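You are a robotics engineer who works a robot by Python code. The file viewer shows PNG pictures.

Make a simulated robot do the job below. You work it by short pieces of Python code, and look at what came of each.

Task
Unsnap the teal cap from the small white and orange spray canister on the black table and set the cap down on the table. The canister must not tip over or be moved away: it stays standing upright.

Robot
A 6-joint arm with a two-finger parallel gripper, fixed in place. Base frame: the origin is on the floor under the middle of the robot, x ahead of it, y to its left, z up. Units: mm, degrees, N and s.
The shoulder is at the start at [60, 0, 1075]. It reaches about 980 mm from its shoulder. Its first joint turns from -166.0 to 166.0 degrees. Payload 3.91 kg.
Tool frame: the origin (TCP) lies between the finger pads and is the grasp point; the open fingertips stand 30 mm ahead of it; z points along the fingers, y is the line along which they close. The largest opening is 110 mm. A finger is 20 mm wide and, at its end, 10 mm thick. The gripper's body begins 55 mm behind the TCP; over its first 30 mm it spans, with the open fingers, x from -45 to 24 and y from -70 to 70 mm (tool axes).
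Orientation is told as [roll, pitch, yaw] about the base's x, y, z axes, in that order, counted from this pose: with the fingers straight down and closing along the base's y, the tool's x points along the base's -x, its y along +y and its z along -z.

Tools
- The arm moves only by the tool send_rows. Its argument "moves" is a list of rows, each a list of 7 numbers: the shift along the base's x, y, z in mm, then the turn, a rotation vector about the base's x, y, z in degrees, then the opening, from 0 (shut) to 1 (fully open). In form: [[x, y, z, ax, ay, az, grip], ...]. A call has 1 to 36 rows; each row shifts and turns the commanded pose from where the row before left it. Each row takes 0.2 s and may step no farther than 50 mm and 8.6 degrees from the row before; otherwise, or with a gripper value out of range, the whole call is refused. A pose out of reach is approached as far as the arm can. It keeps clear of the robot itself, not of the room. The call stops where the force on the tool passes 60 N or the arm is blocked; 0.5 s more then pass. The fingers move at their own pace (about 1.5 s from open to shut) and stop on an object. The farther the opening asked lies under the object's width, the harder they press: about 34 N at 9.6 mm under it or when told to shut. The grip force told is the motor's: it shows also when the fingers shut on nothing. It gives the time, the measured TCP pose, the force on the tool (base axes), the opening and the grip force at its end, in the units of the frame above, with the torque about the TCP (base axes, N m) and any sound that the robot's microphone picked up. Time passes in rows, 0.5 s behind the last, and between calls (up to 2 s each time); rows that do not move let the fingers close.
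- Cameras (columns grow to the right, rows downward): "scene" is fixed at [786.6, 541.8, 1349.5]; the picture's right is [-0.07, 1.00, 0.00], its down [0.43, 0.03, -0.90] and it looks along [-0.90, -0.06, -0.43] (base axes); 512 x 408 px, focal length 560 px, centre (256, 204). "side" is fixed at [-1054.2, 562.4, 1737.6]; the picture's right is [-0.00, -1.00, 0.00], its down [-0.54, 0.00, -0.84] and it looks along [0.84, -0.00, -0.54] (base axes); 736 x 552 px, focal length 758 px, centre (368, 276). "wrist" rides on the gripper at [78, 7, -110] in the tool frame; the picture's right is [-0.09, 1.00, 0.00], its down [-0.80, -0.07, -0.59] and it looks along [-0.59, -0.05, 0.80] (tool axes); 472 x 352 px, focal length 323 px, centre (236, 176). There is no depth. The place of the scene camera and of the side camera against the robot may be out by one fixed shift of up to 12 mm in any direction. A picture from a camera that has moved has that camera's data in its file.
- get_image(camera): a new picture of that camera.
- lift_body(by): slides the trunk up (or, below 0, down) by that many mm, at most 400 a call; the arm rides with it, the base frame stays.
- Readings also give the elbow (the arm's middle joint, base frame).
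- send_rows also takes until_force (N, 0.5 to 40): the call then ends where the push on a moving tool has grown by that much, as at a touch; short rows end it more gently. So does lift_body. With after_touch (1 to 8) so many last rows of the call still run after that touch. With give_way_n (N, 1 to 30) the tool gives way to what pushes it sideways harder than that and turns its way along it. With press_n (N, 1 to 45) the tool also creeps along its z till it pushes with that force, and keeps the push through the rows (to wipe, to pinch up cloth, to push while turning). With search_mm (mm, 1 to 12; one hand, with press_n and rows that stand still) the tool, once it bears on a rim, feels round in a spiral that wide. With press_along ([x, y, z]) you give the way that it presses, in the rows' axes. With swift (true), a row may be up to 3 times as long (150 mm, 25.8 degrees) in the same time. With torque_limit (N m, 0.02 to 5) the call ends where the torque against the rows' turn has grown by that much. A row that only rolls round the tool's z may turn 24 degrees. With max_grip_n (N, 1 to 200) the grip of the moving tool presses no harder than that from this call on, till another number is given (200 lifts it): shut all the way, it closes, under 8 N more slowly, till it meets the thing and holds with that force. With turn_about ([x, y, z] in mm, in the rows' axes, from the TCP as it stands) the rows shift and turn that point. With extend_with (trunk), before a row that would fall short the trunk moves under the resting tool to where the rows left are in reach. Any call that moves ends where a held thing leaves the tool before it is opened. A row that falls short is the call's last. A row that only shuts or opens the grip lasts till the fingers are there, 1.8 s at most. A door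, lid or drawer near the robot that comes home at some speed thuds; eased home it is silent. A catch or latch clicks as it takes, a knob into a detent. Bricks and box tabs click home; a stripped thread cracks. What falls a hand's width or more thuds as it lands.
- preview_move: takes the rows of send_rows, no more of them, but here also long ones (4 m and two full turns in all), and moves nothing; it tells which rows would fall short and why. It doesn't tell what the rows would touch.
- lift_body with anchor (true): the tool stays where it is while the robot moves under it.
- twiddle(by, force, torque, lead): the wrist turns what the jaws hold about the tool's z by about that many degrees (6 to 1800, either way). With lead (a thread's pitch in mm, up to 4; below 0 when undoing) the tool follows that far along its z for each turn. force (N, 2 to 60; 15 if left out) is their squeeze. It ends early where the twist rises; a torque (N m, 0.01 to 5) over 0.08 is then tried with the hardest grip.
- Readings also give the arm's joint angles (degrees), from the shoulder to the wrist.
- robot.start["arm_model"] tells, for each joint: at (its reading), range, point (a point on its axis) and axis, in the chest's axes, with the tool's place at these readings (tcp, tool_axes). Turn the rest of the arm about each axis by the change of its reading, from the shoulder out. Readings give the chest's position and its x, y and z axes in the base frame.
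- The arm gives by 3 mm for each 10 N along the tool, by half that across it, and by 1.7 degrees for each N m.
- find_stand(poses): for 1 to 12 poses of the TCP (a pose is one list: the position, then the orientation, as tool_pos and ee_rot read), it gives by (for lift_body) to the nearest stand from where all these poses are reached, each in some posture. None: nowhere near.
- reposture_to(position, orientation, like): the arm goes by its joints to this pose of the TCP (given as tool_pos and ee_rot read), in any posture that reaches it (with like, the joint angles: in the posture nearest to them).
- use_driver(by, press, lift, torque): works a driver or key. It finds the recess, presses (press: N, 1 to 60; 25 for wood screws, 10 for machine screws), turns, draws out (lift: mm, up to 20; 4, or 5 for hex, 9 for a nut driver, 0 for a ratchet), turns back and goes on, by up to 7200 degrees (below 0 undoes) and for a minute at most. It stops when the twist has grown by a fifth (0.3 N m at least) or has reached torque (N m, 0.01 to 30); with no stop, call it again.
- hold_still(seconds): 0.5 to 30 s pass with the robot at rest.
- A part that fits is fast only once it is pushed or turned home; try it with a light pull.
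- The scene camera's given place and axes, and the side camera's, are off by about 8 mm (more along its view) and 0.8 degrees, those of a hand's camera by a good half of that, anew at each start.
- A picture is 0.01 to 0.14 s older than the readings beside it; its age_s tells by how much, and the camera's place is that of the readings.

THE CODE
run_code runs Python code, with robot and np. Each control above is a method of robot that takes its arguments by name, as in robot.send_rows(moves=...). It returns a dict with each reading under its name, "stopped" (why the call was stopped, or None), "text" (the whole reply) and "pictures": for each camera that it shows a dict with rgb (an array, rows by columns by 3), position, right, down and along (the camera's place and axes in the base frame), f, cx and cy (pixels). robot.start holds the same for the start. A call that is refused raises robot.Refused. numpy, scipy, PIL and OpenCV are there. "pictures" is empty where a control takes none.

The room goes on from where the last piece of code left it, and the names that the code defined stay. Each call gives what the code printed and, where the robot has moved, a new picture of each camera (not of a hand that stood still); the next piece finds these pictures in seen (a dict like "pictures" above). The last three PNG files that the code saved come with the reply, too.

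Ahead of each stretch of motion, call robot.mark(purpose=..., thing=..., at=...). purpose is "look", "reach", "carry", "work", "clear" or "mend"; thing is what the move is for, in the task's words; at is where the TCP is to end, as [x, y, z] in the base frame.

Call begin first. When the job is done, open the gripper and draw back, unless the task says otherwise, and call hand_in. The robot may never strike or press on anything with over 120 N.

Request:
begin()

```text
The code runs in /workdir/runs/start0.
t: 0.0
tool_pos: [368.9, 365.9, 1076.2]
ee_rot: [-0.1, 0.0, 0.0]
force: [0.4, -0.5, 0.9]
wrist_torque: [-0.01, 0.04, -0.01]
finger_gap: 110.0
grip_force: 0.1
joint angles: [-49.7, 15.9, 0.0, 106.9, 0.0, 57.2, 49.8]
elbow: [156.4, 110.9, 1450.5]
trunk travel left (down, up): [-500.0, 110.0]
chest position: [-0.8, -0.4, 1073.6]
chest axes: [[1.0, -0.0001, -0.0001], [0.0001, 1.0, -0.0001], [0.0001, 0.0001, 1.0]]
at 0 s; pictures: scene, wrist, side
```

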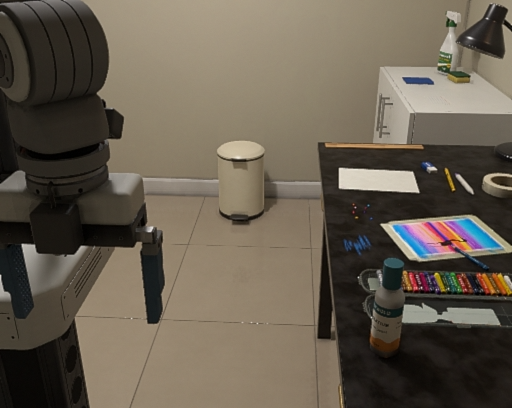

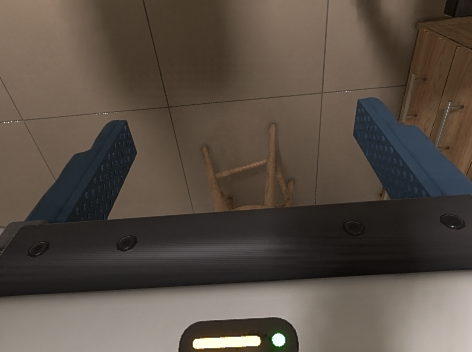

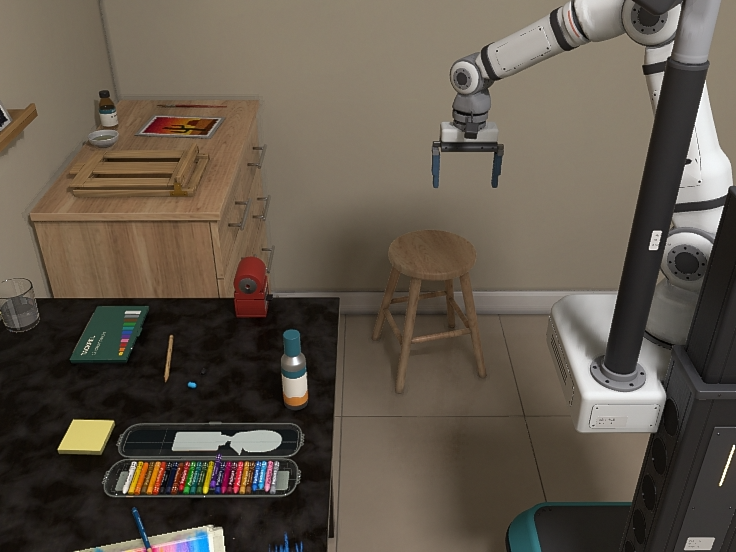

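```python
from PIL import Image
import json
S=robot.start
print(S.keys())
print(S['text'])
print(S['arm_model'])
for k,p in S['pictures'].items():
    print(k,{a:(b if a!='rgb' else b.shape) for a,b in p.items()})
def crop(p,box,s,name):
    im=Image.fromarray(p['rgb']).crop(box); im=im.resize((im.width*s,im.height*s),Image.BICUBIC); im.save(name)
crop(S['pictures']['scene'],(350,245,430,370),8,'a.png')
crop(S['pictures']['side'],(255,315,335,420),9,'b.png')
```

```text
dict_keys(['stopped', 'text', 't', 'tool_pos', 'ee_rot', 'force', 'wrist_torque', 'finger_gap', 'grip_force', 'joint angles', 'elbow', 'trunk travel left (down, up)', 'chest position', 'chest axes', 'pictures', 'arm_model'])
t: 0.0
tool_pos: [368.9, 365.9, 1076.2]
ee_rot: [-0.1, 0.0, 0.0]
force: [0.4, -0.5, 0.9]
wrist_torque: [-0.01, 0.04, -0.01]
finger_gap: 110.0
grip_force: 0.1
joint angles: [-49.7, 15.9, 0.0, 106.9, 0.0, 57.2, 49.8]
elbow: [156.4, 110.9, 1450.5]
trunk travel left (down, up): [-500.0, 110.0]
chest position: [-0.8, -0.4, 1073.6]
chest axes: [[1.0, -0.0001, -0.0001], [0.0001, 1.0, -0.0001], [0.0001, 0.0001, 1.0]]
{'at': [-49.75, 15.86, 0.0, 106.9, -0.01, 57.24, 49.76], 'range': [[-164.0, 164.0], [-84.0, 118.0], [0.0, 0.0], [2.0, 147.0], [-164.0, 164.0], [-115.0, 115.0], [-172.0, 172.0]], 'point': [[59.9, -0.1, -159.8], [59.9, -0.1, 0.2], [81.1, 24.9, 115.6], [154.0, 111.1, 374.6], [231.6, 202.7, 342.4], [368.3, 364.2, 206.3], [368.3, 364.2, 136.3]], 'axis': [[0.0001, 0.0001, -1.0], [-0.7632, 0.6461, 0.0], [0.0, 0.0, 0.0], [-0.7632, 0.6461, 0.0], [0.5434, 0.6419, -0.541], [-0.7633, 0.646, -0.0002], [0.0002, 0.0, -1.0]], 'slides': [False, False, False, False, False, False, False], 'tcp': [368.4, 364.2, 1.3], 'tool_axes': [[-1.0, 0.0001, -0.0002], [0.0001, 1.0, 0.0], [0.0002, 0.0, -1.0]]}
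scene {'position': array([ 786.6,  541.8, 1349.5]), 'right': array([-0.0676,  0.9977,  0.    ]), 'down': array([ 0.4322,  0.0293, -0.9013]), 'along': array([-0.8993, -0.0609, -0.4331]), 'f': 560.5, 'cx': 256.0, 'cy': 204.0, 'age_s': 0.069, 'rgb': (408, 512, 3)}
wrist {'position': array([ 291.5,  371.3, 1186.4]), 'right': array([9.030e-02, 9.959e-01, 2.000e-04]), 'down': array([ 0.8002, -0.0727,  0.5953]), 'along': array([ 0.593 , -0.0536, -0.8034]), 'f': 322.6, 'cx': 236.0, 'cy': 176.0, 'age_s': 0.028, 'rgb': (352, 472, 3)}
side {'position': array([-1054.2,   562.4,  1737.6]), 'right': array([-0.0026, -1.    ,  0.    ]), 'down': array([-0.5375,  0.0014, -0.8433]), 'along': array([ 0.8432, -0.0022, -0.5375]), 'f': 758.3, 'cx': 368.0, 'cy': 276.0, 'age_s': 0.103, 'rgb': (552, 736, 3)}
at 0 s; pictures: a.png, b.png
```

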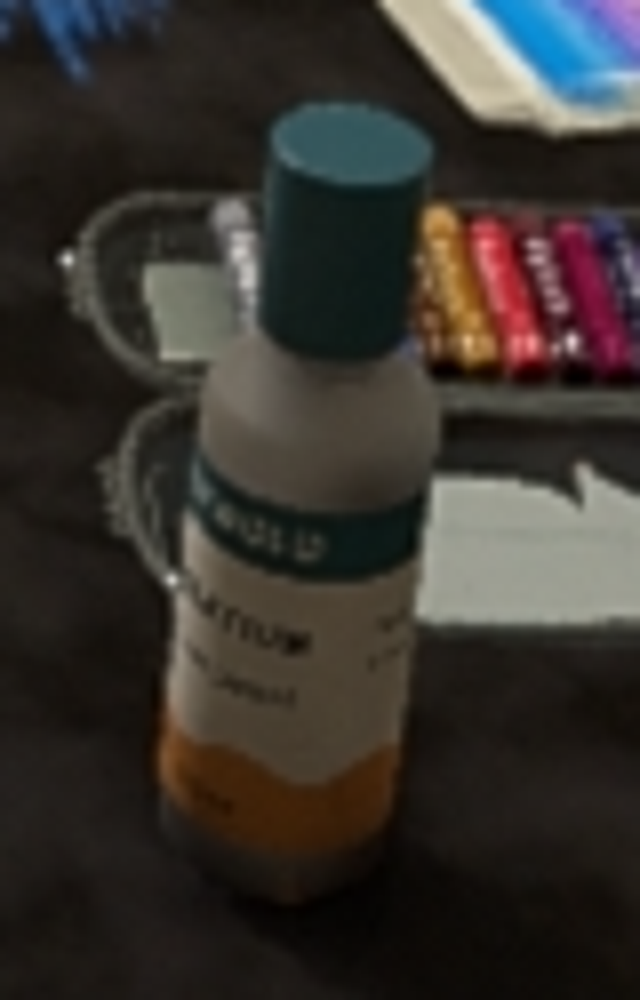

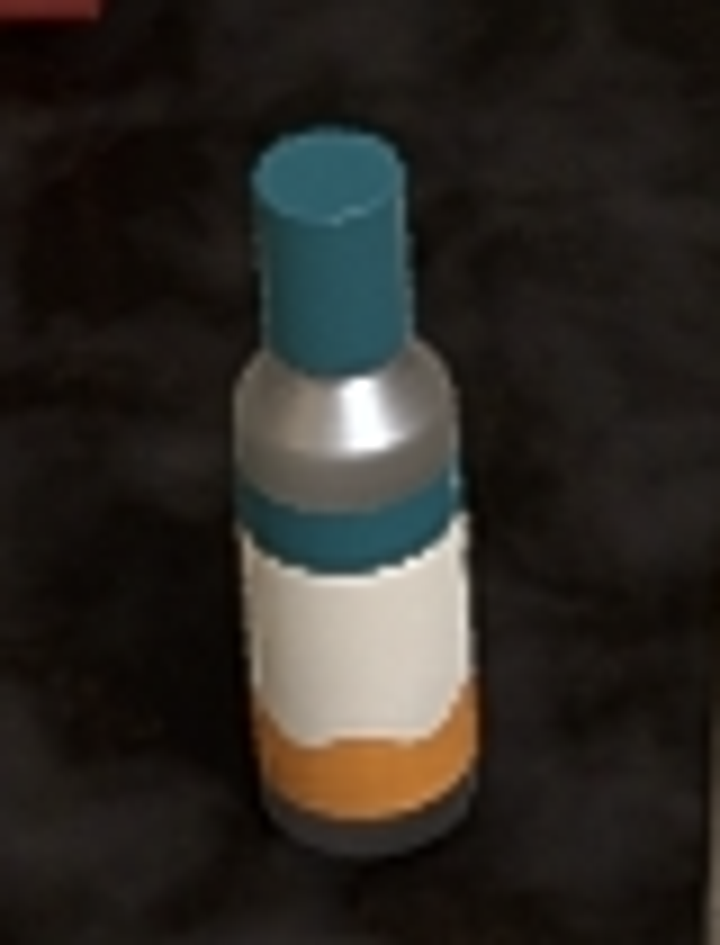

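```python
def ray(p,u,v):
    d=p['along']+p['right']*(u-p['cx'])/p['f']+p['down']*(v-p['cy'])/p['f']
    return np.array(p['position'],float),d/np.linalg.norm(d)
def tri(rs):
    A=np.zeros((3,3));b=np.zeros(3)
    for o,d in rs:
        M=np.eye(3)-np.outer(d,d);A+=M;b+=M@o
    x=np.linalg.solve(A,b)
    return x,[np.round(np.cross(x-o,d)@np.cross(x-o,d),2)**.5 for o,d in rs]
def proj(p,X):
    q=np.array(X,float)-p['position'];z=q@p['along']
    return np.array([p['cx']+p['f']*(q@p['right'])/z,p['cy']+p['f']*(q@p['down'])/z])
def onz(p,u,v,z):
    o,d=ray(p,u,v);return o+d*(z-o[2])/d[2]
sc=S['pictures']['scene'];sd=S['pictures']['side']
top,e=tri([ray(sc,394,262.9),ray(sd,291.4,334.4)]);print(top,e)
bot,e=tri([ray(sc,350+275/8,245+835/8),ray(sd,255+370/9,315+785/9)]);print(bot,e)
for p,w in ((sc,165/8),(sd,152/9)):
    z=(top-p['position'])@p['along'];print(z,w*z/p['f'])
for p,w in ((sc,243/8),(sd,225/9)):
    z=(top-[0,0,70]-p['position'])@p['along'];print(z,w*z/p['f'])
im=Image.fromarray(sd['rgb']).crop((0,230,400,552)).resize((1200,966),Image.BICUBIC);im.save('a.png')
im=Image.fromarray(sc['rgb']).crop((300,120,512,408)).resize((848,1152),Image.BICUBIC);im.save('b.png')
```

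```text
[ 54.06743387 699.46437553 905.27476687] [np.float64(0.3872983346207417), np.float64(0.3872983346207417)]
[ 54.54033378 700.24276965 741.10457805] [np.float64(1.3638181696985856), np.float64(1.3638181696985856)]
841.5587247178063 30.967259049607055
1381.5643714214937 30.770258686252447
871.8757247178063 47.249286598221886
1419.1893714214937 46.78851943233199
at 0 s; pictures: a.png, b.png
```

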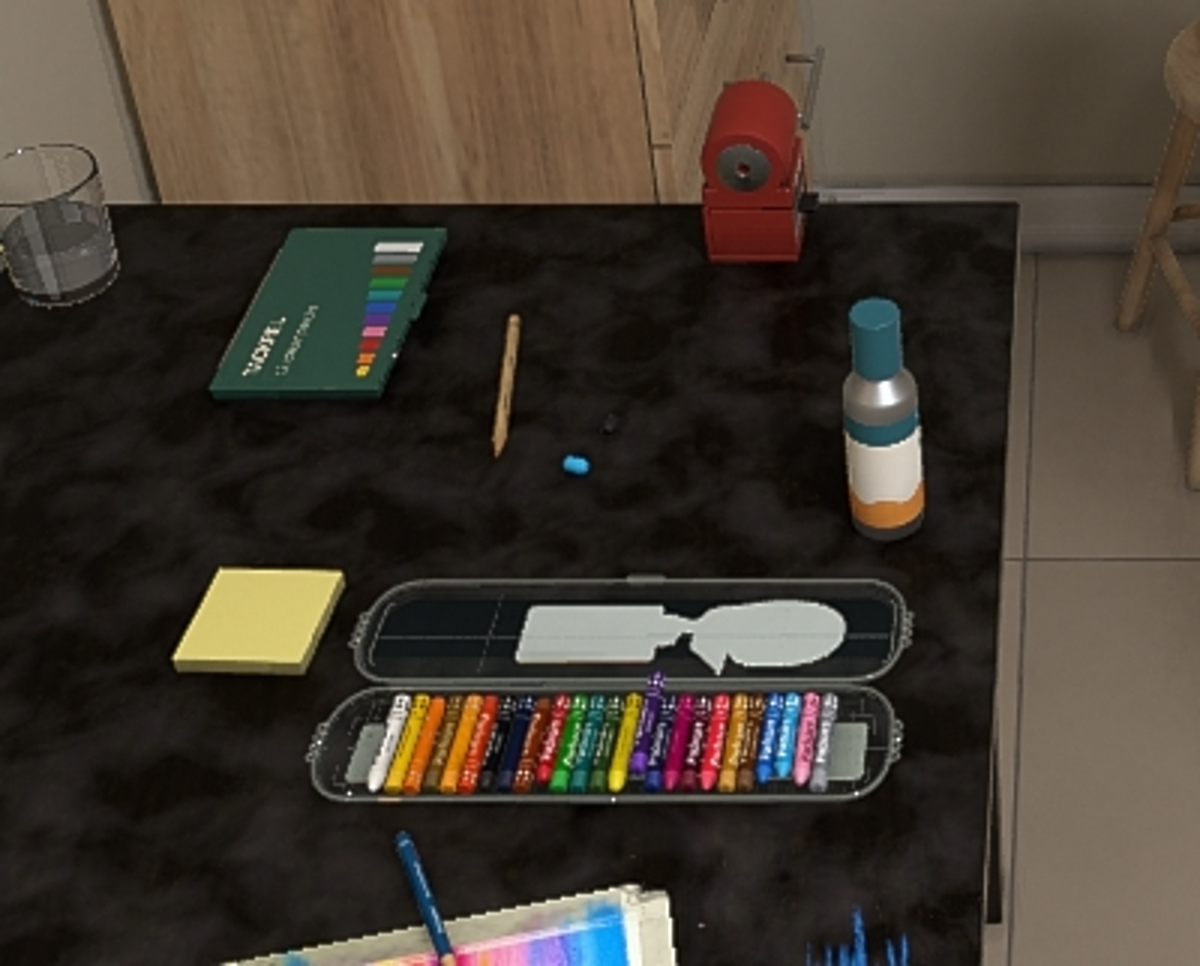

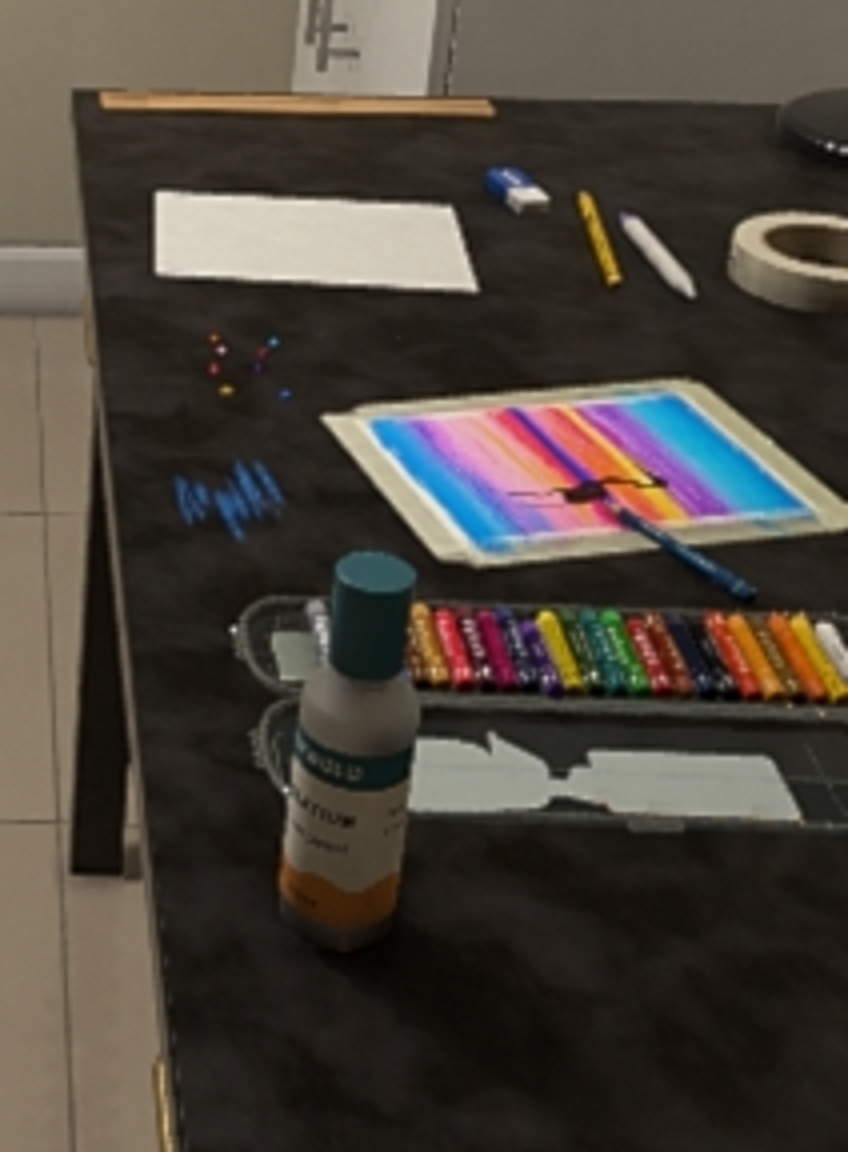

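```python
from PIL import ImageDraw
def overlay(p,pts,box,s,name):
    im=Image.fromarray(p['rgb']).crop(box); im=im.resize((im.width*s,im.height*s),Image.BICUBIC)
    d=ImageDraw.Draw(im)
    for X in pts:
        u,v=(proj(p,X)-box[:2])*s
        d.ellipse((u-3,v-3,u+3,v+3),fill=(255,0,0))
    im.save(name)
T=np.array(S['tool_pos'])
pts=[T+[a,b,-30] for a in(-10,10) for b in(-65,-55,55,65)]
overlay(sc,pts,(0,200,200,350),5,'a.png')
overlay(sd,pts,(415,110,525,200),9,'b.png')
overlay(S['pictures']['wrist'],pts,(0,0,472,352),2,'c.png')
print(robot.preview_move(moves=[[54-T[0],700-T[1],985-T[2],0,0,0,0.6],[0,0,-85,0,0,0,0.6],[0,0,60,0,0,0,0.3],[90,40,0,0,0,0,0.3],[0,0,-185,0,0,0,0.3]])['text'])
```

```text
every row is in reach
at 0 s; pictures: scene, wrist, side, a.png, b.png, c.png
```

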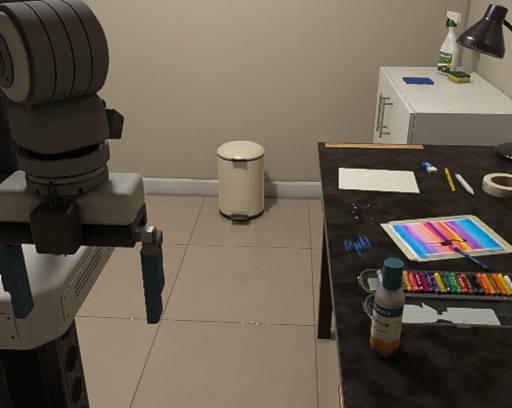

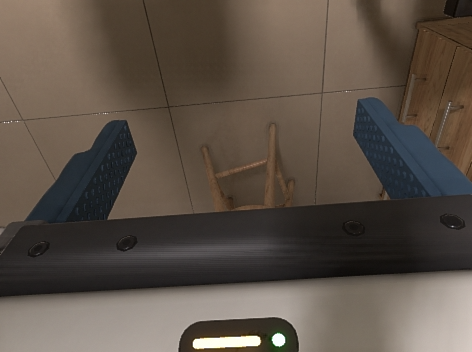

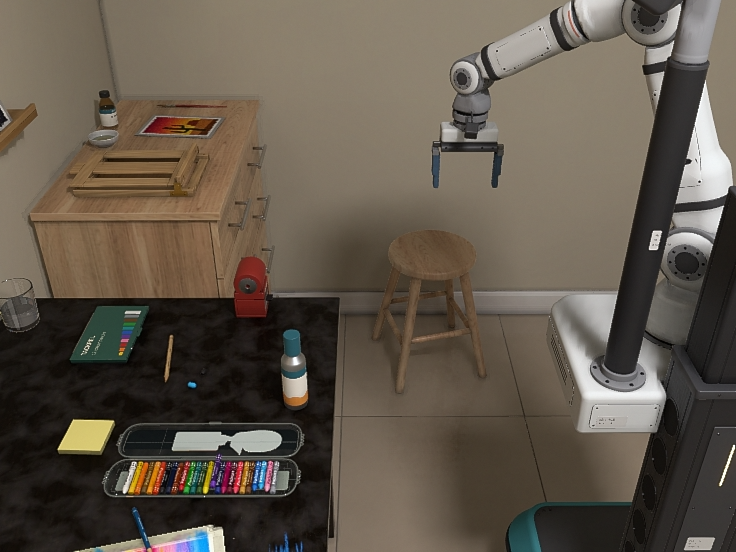

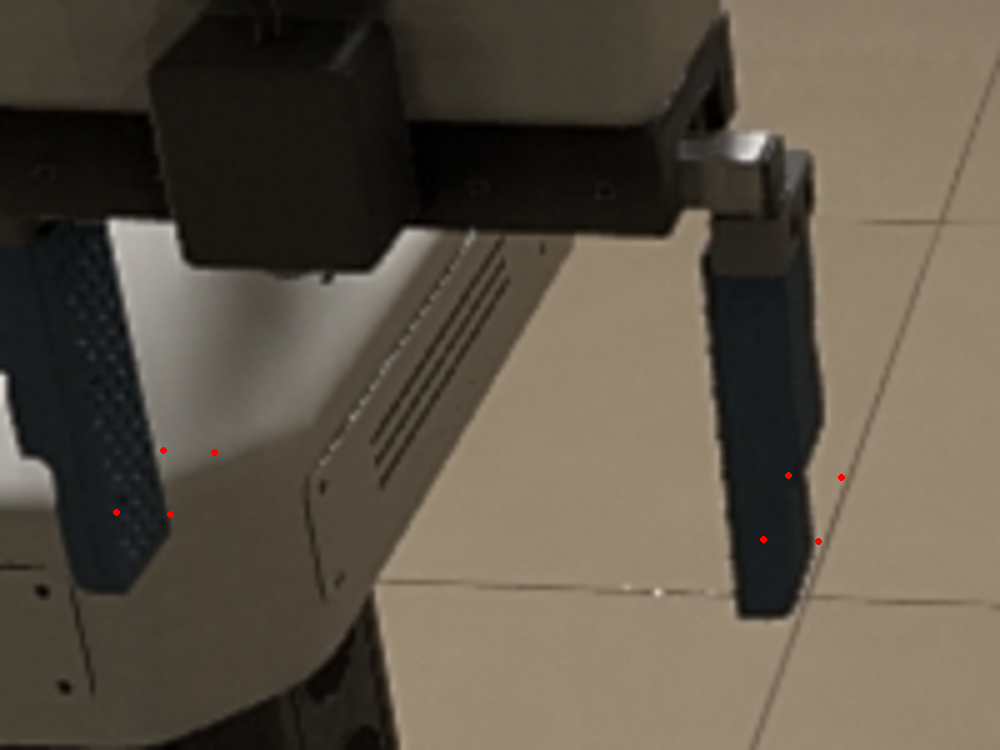

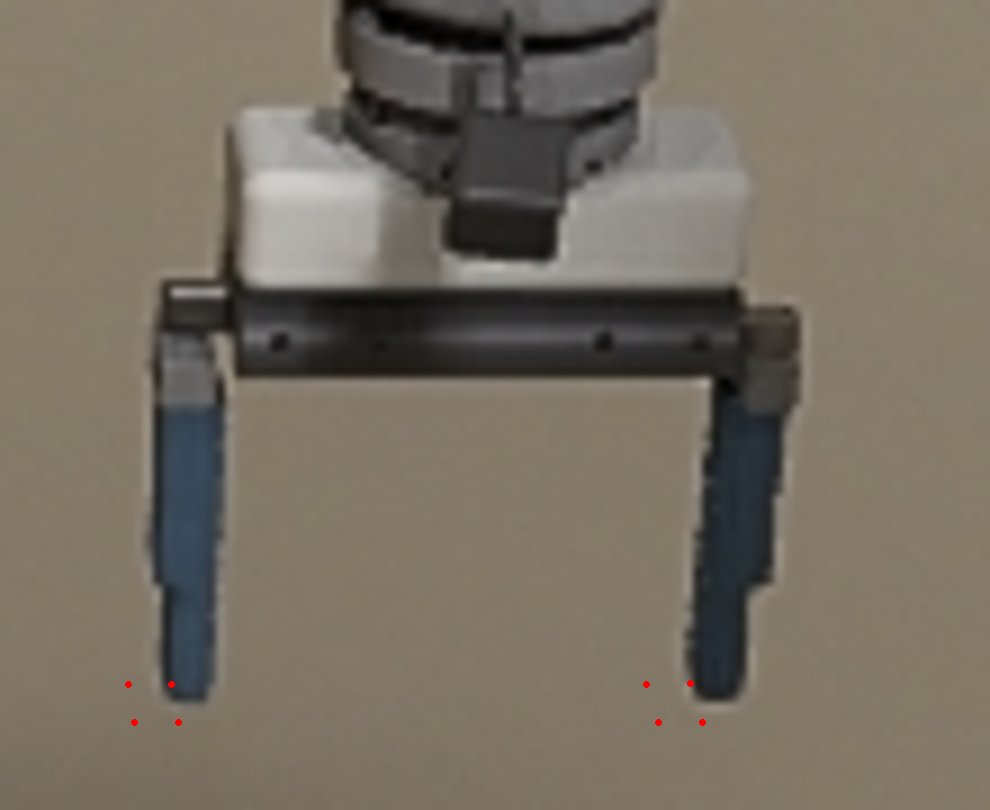

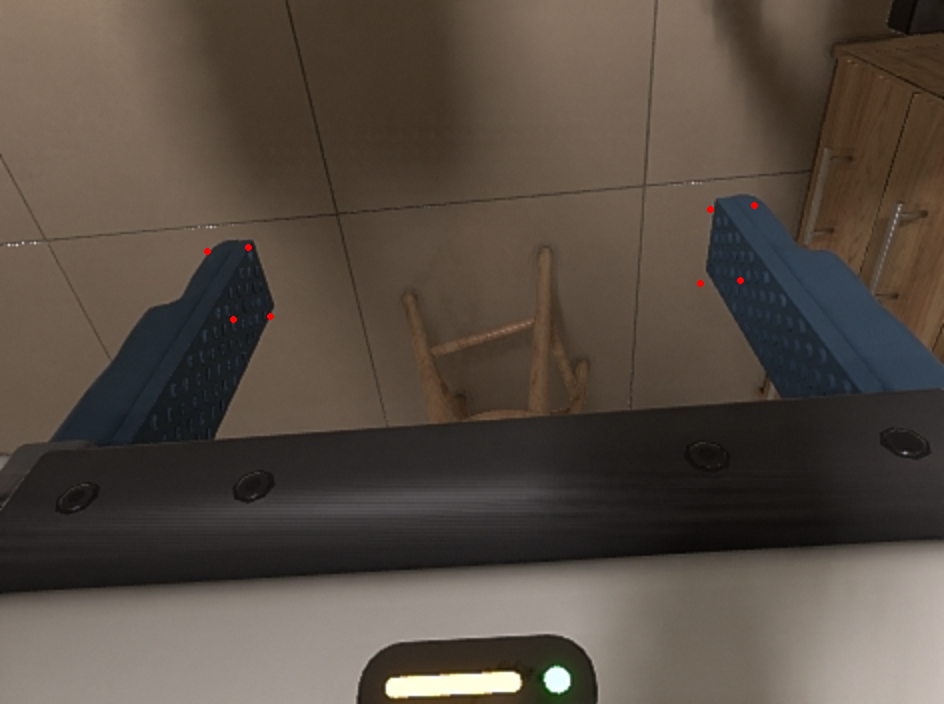

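```python
def path(d,n,g0,g1=None,rot=(0,0,0)):
    g1=g0 if g1 is None else g1
    t=np.linspace(0,1,n+1); s=0.5-0.5*np.cos(np.pi*t)
    return [list(np.array(d,float)*(s[i+1]-s[i]))+list(np.array(rot,float)*(s[i+1]-s[i]))+[g0+(g1-g0)*t[i+1]] for i in range(n)]
def show(r):
    print({k:r[k] for k in ('stopped','t','tool_pos','ee_rot','force','wrist_torque','finger_gap','grip_force') if k in r})
goal=np.array([38,707,975.])
robot.mark(purpose='reach',thing='teal cap',at=[38,707,905])
r=robot.send_rows(moves=path(goal-T,17,1.0,0.6))
print(r['text'])
```

```text
t: 3.9
tool_pos: [37.9, 704.4, 974.8]
ee_rot: [-0.2, -0.1, -0.1]
force: [0.1, -0.4, 0.6]
wrist_torque: [0.02, 0.01, -0.01]
finger_gap: 66.3
grip_force: 0.1
joint angles: [-91.8, 54.1, 0.0, 57.2, -0.1, 68.8, 92.0]
elbow: [48.9, 346.4, 1277.8]
joints allow a turn about the tool's z of: [80.0, -260.0]
trunk travel left (down, up): [-500.0, 110.0]
chest position: [-0.9, -0.6, 1073.7]
chest axes: [[1.0, -0.0001, 0.0], [0.0001, 1.0, 0.0002], [0.0, -0.0002, 1.0]]
at 4 s; pictures: scene, wrist, side
```

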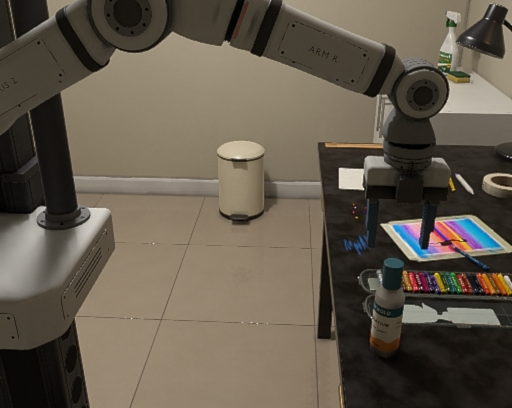

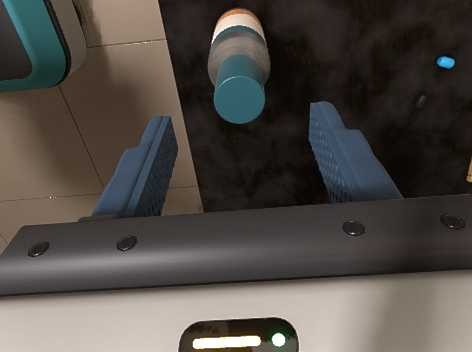

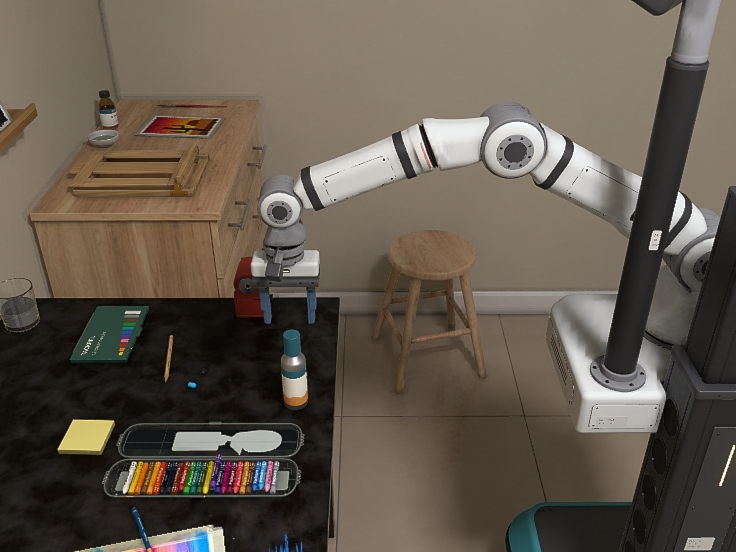

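```python
H=dict(seen); Th=np.array(r['tool_pos'])
g=r['finger_gap']/2
pts=[Th+[a,b,-30] for a in(-10,10) for b in(-g-10,-g,g,g+10)]
overlay(H['scene'],pts,(350,210,450,310),10,'a.png')
overlay(H['side'],pts,(250,290,330,370),12,'b.png')
overlay(H['wrist'],pts,(130,0,350,170),5,'c.png')
print({a:b for a,b in H['wrist'].items() if a!='rgb'})
```

```text
{'position': array([ -39.2,  711.6, 1085.6]), 'right': array([ 0.0907,  0.9959, -0.0027]), 'down': array([ 0.7996, -0.0712,  0.5963]), 'along': array([ 0.5937, -0.0562, -0.8028]), 'f': 322.6, 'cx': 236.0, 'cy': 176.0, 'age_s': 0.047}
at 4 s; pictures: a.png, b.png, c.png
```

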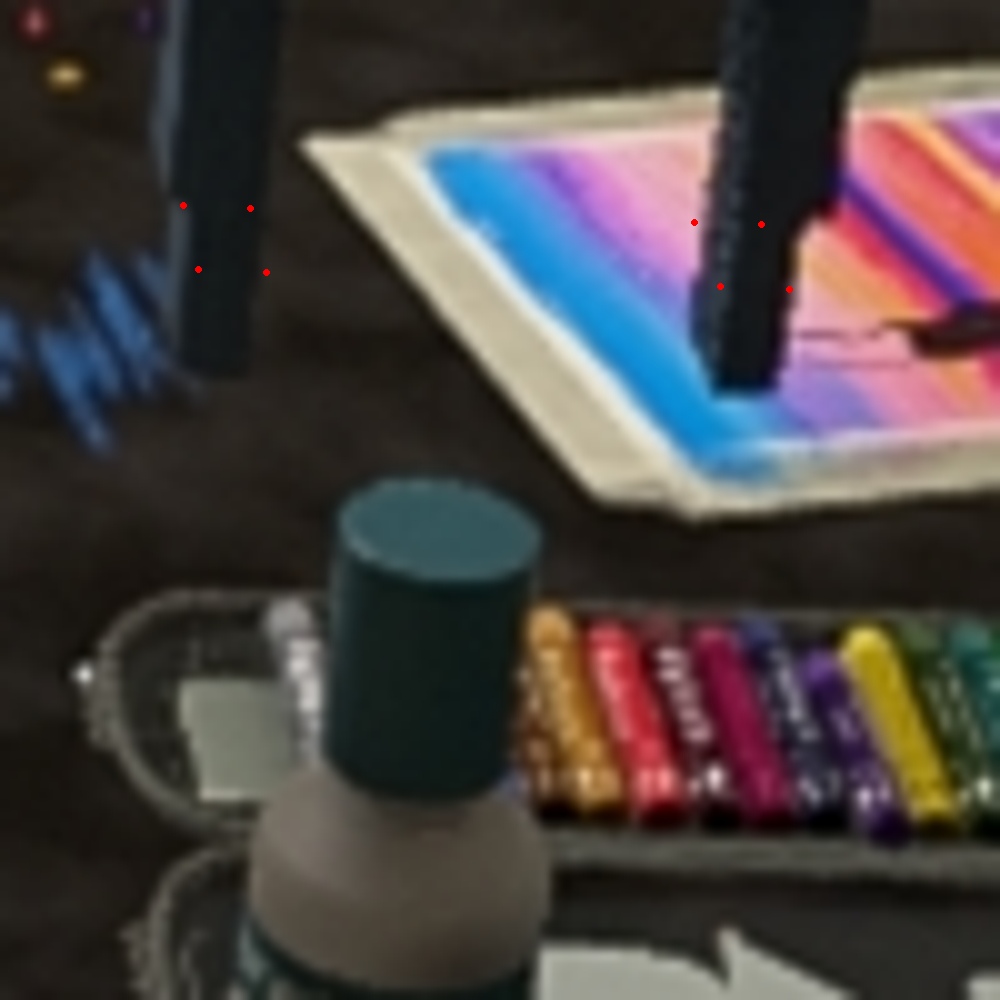

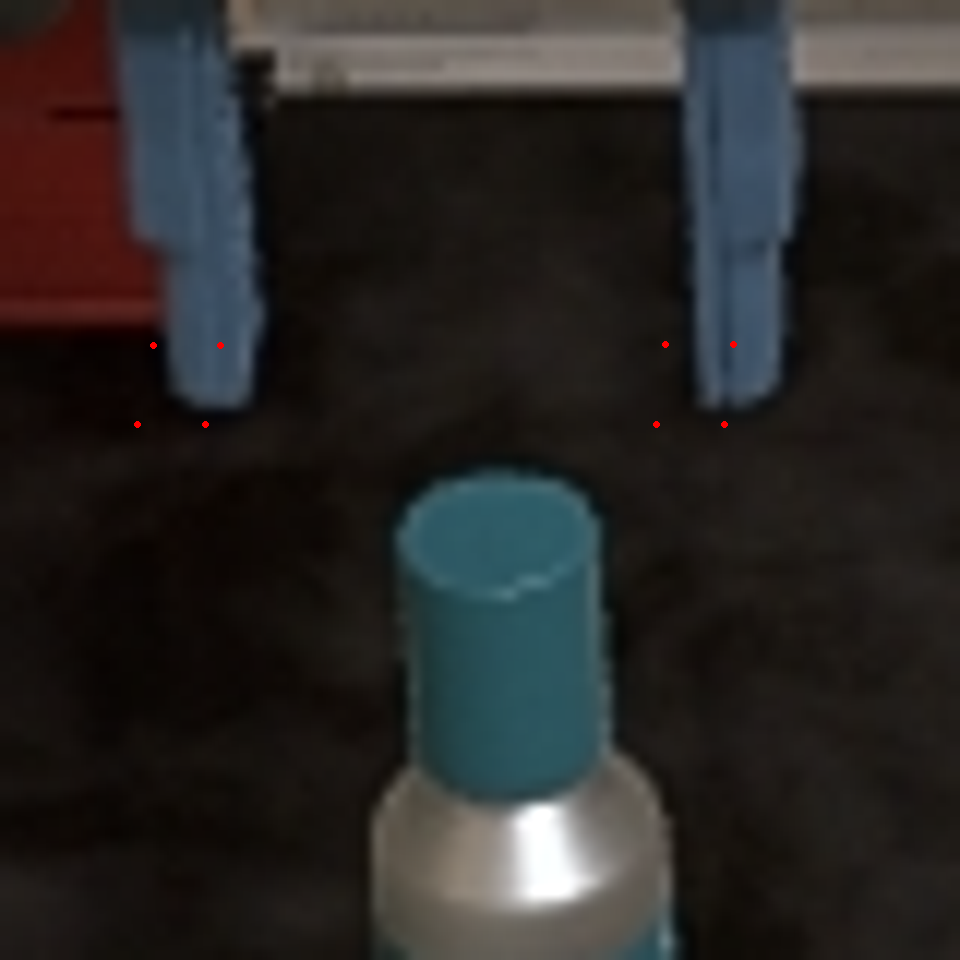

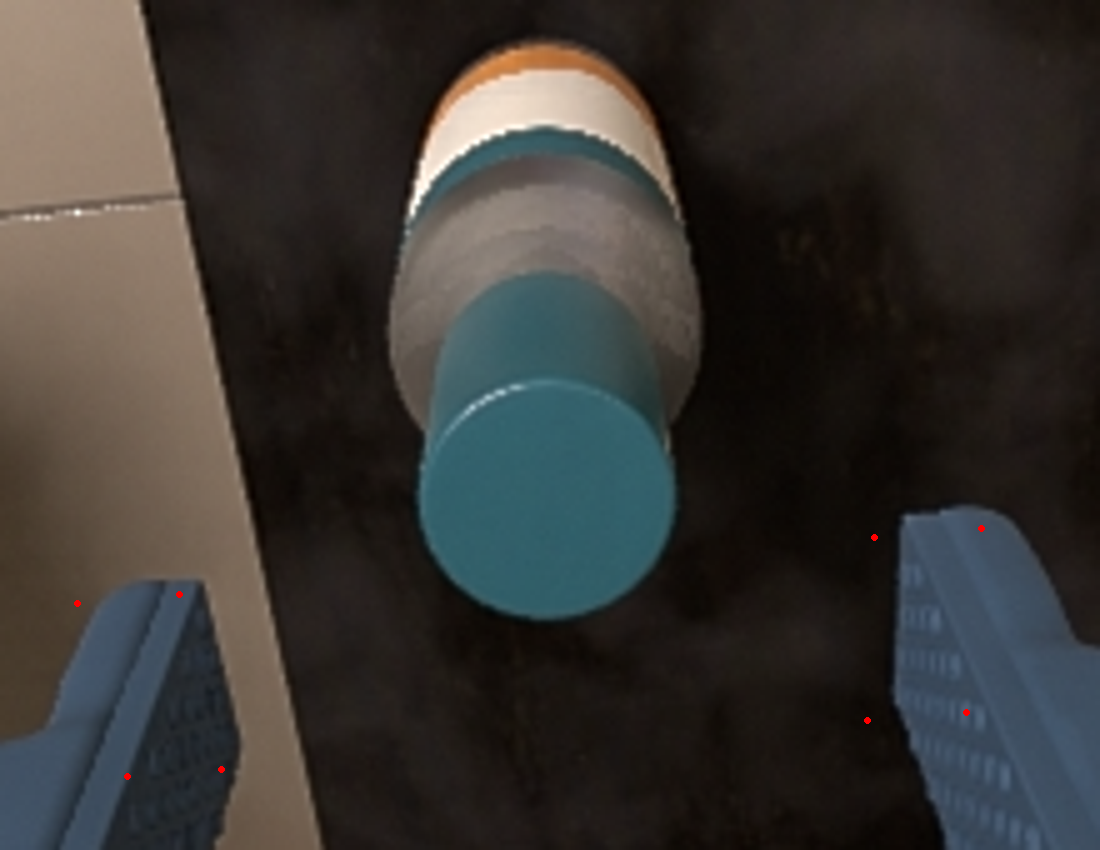

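```python
off={'scene':np.array([-1.4,10.5]),'side':np.array([3.6,-1.2]),'wrist':np.array([5.,-4])}
def cr(P,k,u,v): return ray(P[k],u-off[k][0],v-off[k][1])
rs=[cr(H,'scene',394,262.9),cr(H,'side',291.5,334.6),cr(H,'wrist',239.6,99.6)]
print(tri(rs)); print(tri(rs[:2]),tri([rs[0],rs[2]]),tri(rs[1:]))
top=tri(rs)[0]
w=H['wrist'];print('dia',256/5*((top-w['position'])@w['along'])/w['f'])
def circ(c,rad,n=24): return [np.array(c)+[rad*np.cos(a),rad*np.sin(a),0] for a in np.linspace(0,2*np.pi,n,endpoint=False)]
def ov2(P,k,pts,box,s,name):
    p=P[k]
    im=Image.fromarray(p['rgb']).crop(box); im=im.resize((im.width*s,im.height*s),Image.BICUBIC)
    d=ImageDraw.Draw(im)
    for X in pts:
        u,v=(proj(p,X)+off[k]-box[:2])*s
        d.ellipse((u-2,v-2,u+2,v+2),fill=(255,0,0))
    im.save(name)
pts=circ(top,15.5)+circ(top-[0,0,37],15.5)+circ(top-[0,0,57],23.5)+circ(top-[0,0,165],23.5)
ov2(H,'scene',pts,(350,245,430,370),8,'a.png');ov2(H,'side',pts,(255,315,335,420),9,'b.png');ov2(H,'wrist',pts,(180,0,300,140),7,'c.png')
```

```text
(array([ 37.14965187, 703.51196076, 914.0772586 ]), [np.float64(0.282842712474619), np.float64(0.5291502622129182), np.float64(0.5196152422706632)])
(array([ 37.86559758, 703.51591746, 914.19421026]), [np.float64(0.0), np.float64(0.0)]) (array([ 36.83161322, 703.55873141, 913.59568863]), [np.float64(0.1414213562373095), np.float64(0.1414213562373095)]) (array([ 35.9412024 , 703.41039554, 915.61988452]), [np.float64(0.1), np.float64(0.1)])
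dia 29.120482942781898
at 4 s; pictures: a.png, b.png, c.png
```

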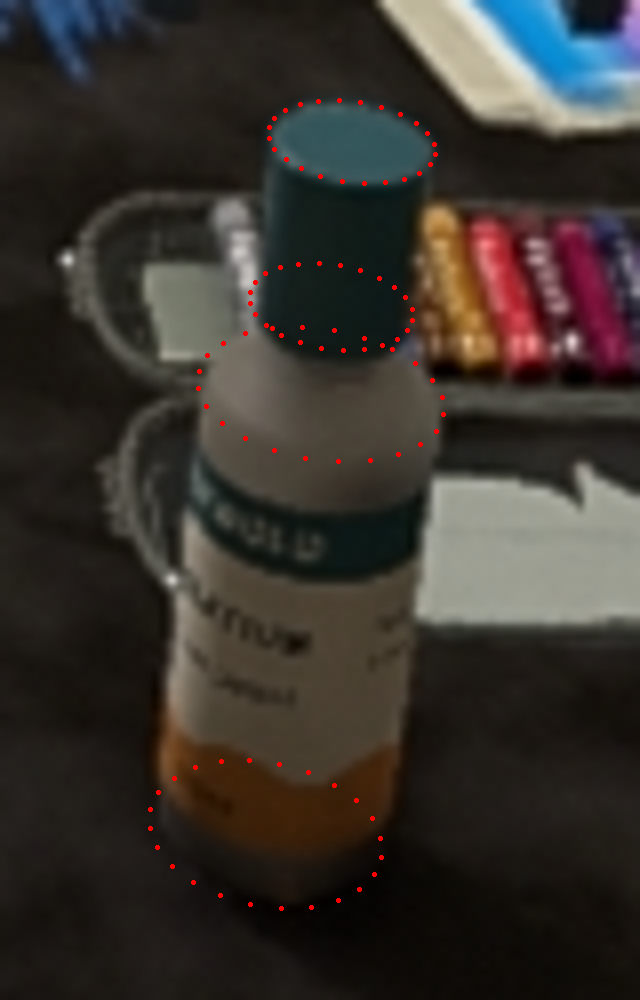

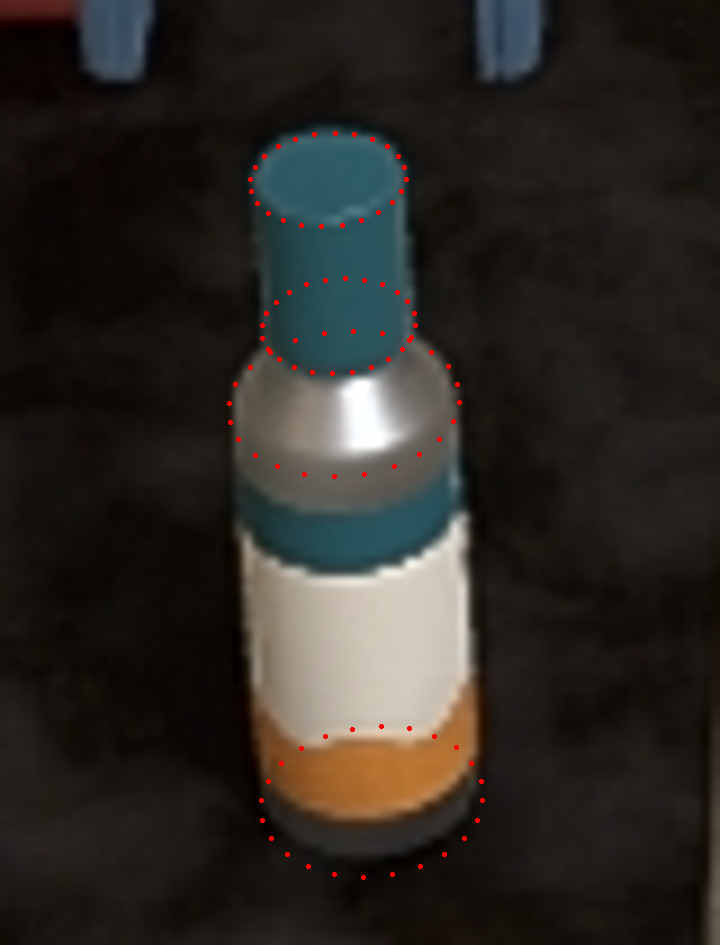

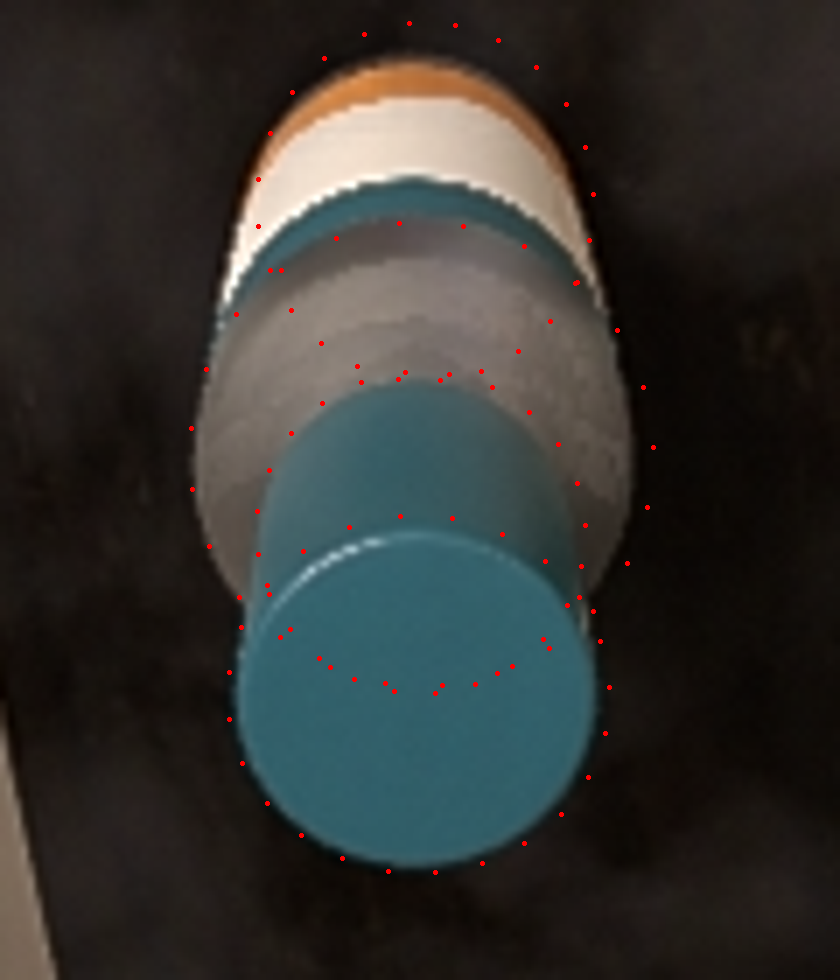

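```python
robot.mark(purpose='reach',thing='teal cap',at=[37.4,703.5,913])
r=robot.send_rows(moves=path(np.array([37.4,703.5,913])-Th,7,0.6,0.4)+[[0,0,0,0,0,0,0.4]]*2)
print(r['text'])
```

```text
t: 5.8
tool_pos: [37.6, 706.1, 911.1]
ee_rot: [-0.2, -0.1, -0.2]
force: [-0.2, -0.6, 1.0]
mean force: [-0.21, 0.1, 0.28]
wrist_torque: [0.02, -0.01, 0.02]
finger_gap: 44.0
grip_force: 0.0
joint angles: [-91.9, 58.3, 0.0, 59.1, -0.1, 62.9, 92.1]
elbow: [49.2, 360.7, 1251.3]
joints allow a turn about the tool's z of: [80.0, -260.0]
trunk travel left (down, up): [-500.0, 110.0]
chest position: [-1.0, -0.4, 1073.6]
chest axes: [[1.0, -0.0001, 0.0001], [0.0001, 1.0, -0.0001], [-0.0001, 0.0001, 1.0]]
at 6 s; pictures: scene, wrist, side
```

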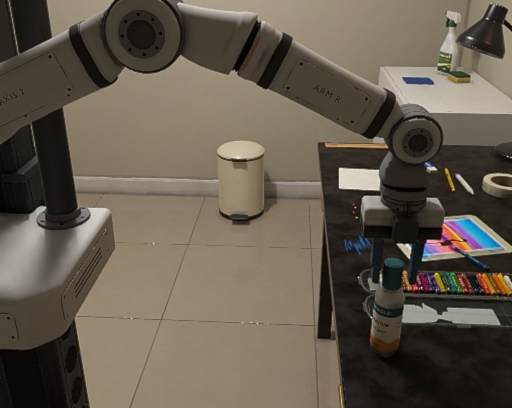

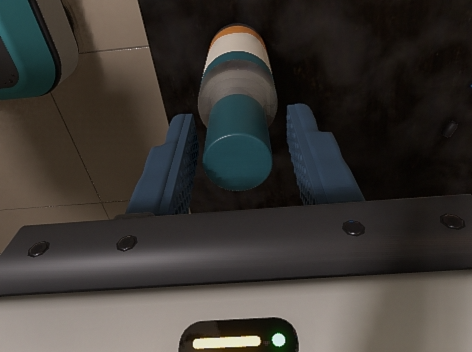

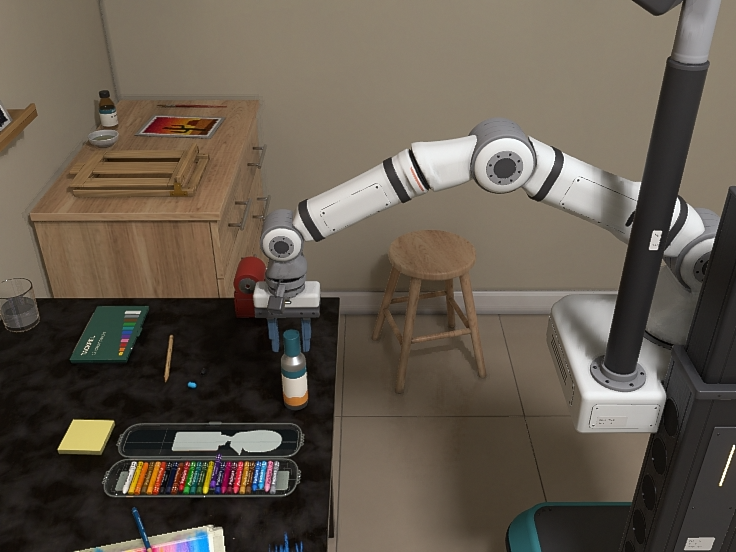

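```python
G=dict(seen); Tg=np.array(r['tool_pos']); g=r['finger_gap']/2
pts=[Tg+[a,b,-30] for a in(-10,10) for b in(-g,g)]+circ(top,14.7)+circ(top-[0,0,38],14.7)
ov2(G,'scene',pts,(355,235,435,315),11,'a.png');ov2(G,'side',pts,(260,310,325,375),13,'b.png');ov2(G,'wrist',pts,(150,10,330,220),5,'c.png')
```

```text
at 6 s; pictures: a.png, b.png, c.png
```

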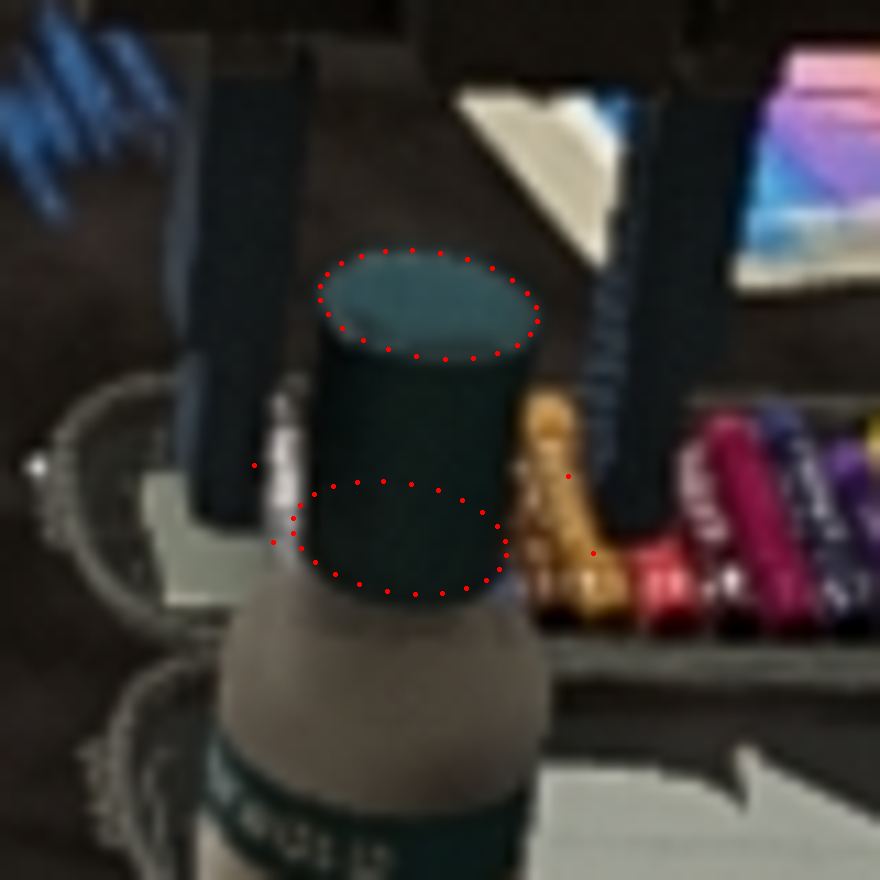

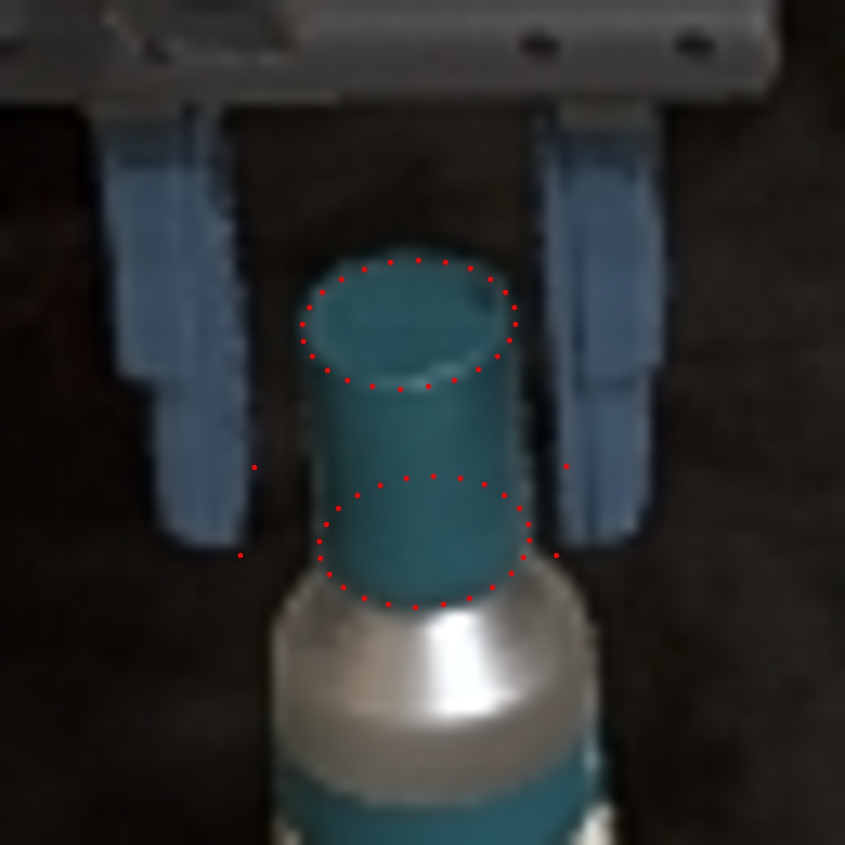

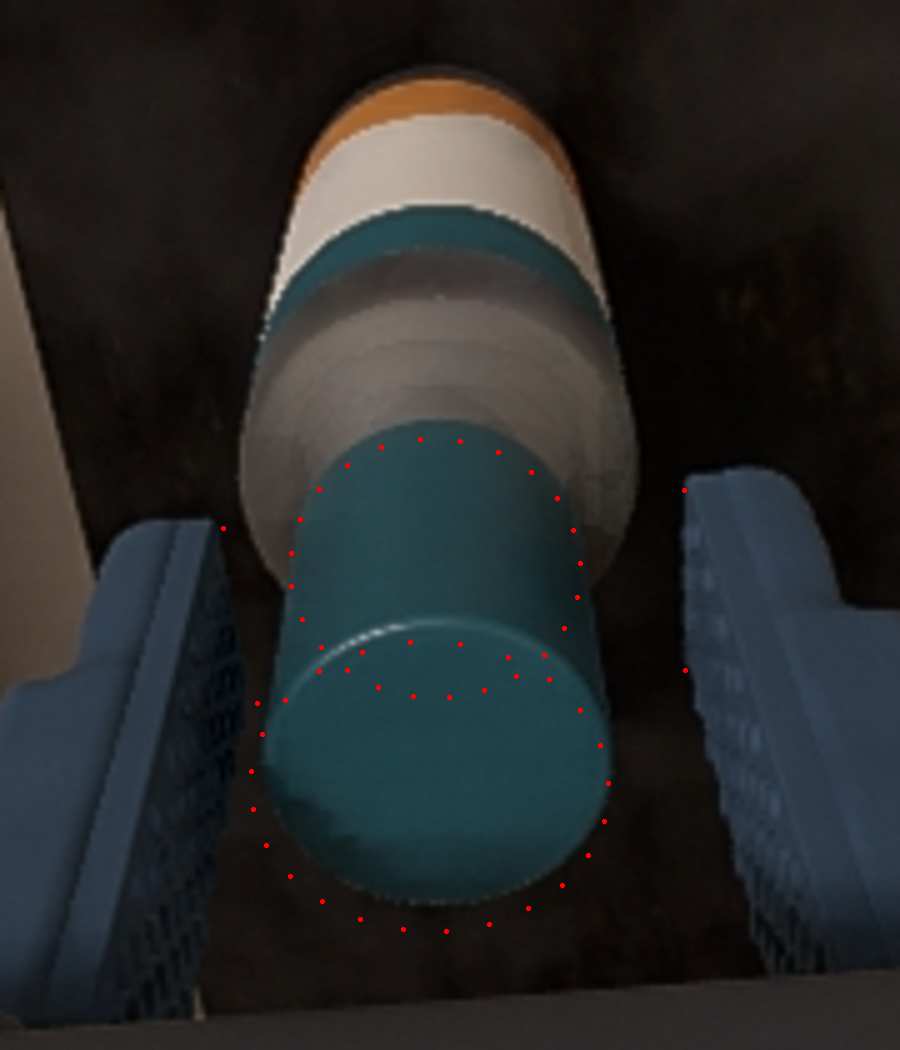

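```python
robot.mark(purpose='reach',thing='teal cap',at=[37.2,703.8,911])
r=robot.send_rows(moves=[[-0.3,-1.2,0,0,0,0,0.37],[-0.2,-1.0,0,0,0,0,0.33],[0,0,0,0,0,0,0.29],[0,0,0,0,0,0,0.25],[0,0,0,0,0,0,0.17],[0,0,0,0,0,0,0.17],[0,0,0,0,0,0,0.17]])
print(r['text'])
```

```text
t: 7.5
tool_pos: [35.7, 702.1, 911.2]
ee_rot: [-0.2, -0.1, -0.1]
force: [0.6, -0.3, 0.9]
mean force: [0.05, -0.28, 0.28]
wrist_torque: [-0.05, -0.03, -0.02]
finger_gap: 28.7
grip_force: 31.8
joint angles: [-92.0, 57.9, 0.0, 59.8, -0.2, 62.6, 92.3]
elbow: [47.8, 358.8, 1257.5]
joints allow a turn about the tool's z of: [80.0, -260.0]
trunk travel left (down, up): [-500.0, 110.0]
chest position: [-1.0, -0.4, 1073.7]
chest axes: [[1.0, -0.0001, 0.0001], [0.0001, 1.0, -0.0001], [-0.0001, 0.0001, 1.0]]
at 8 s; pictures: scene, wrist, side
```

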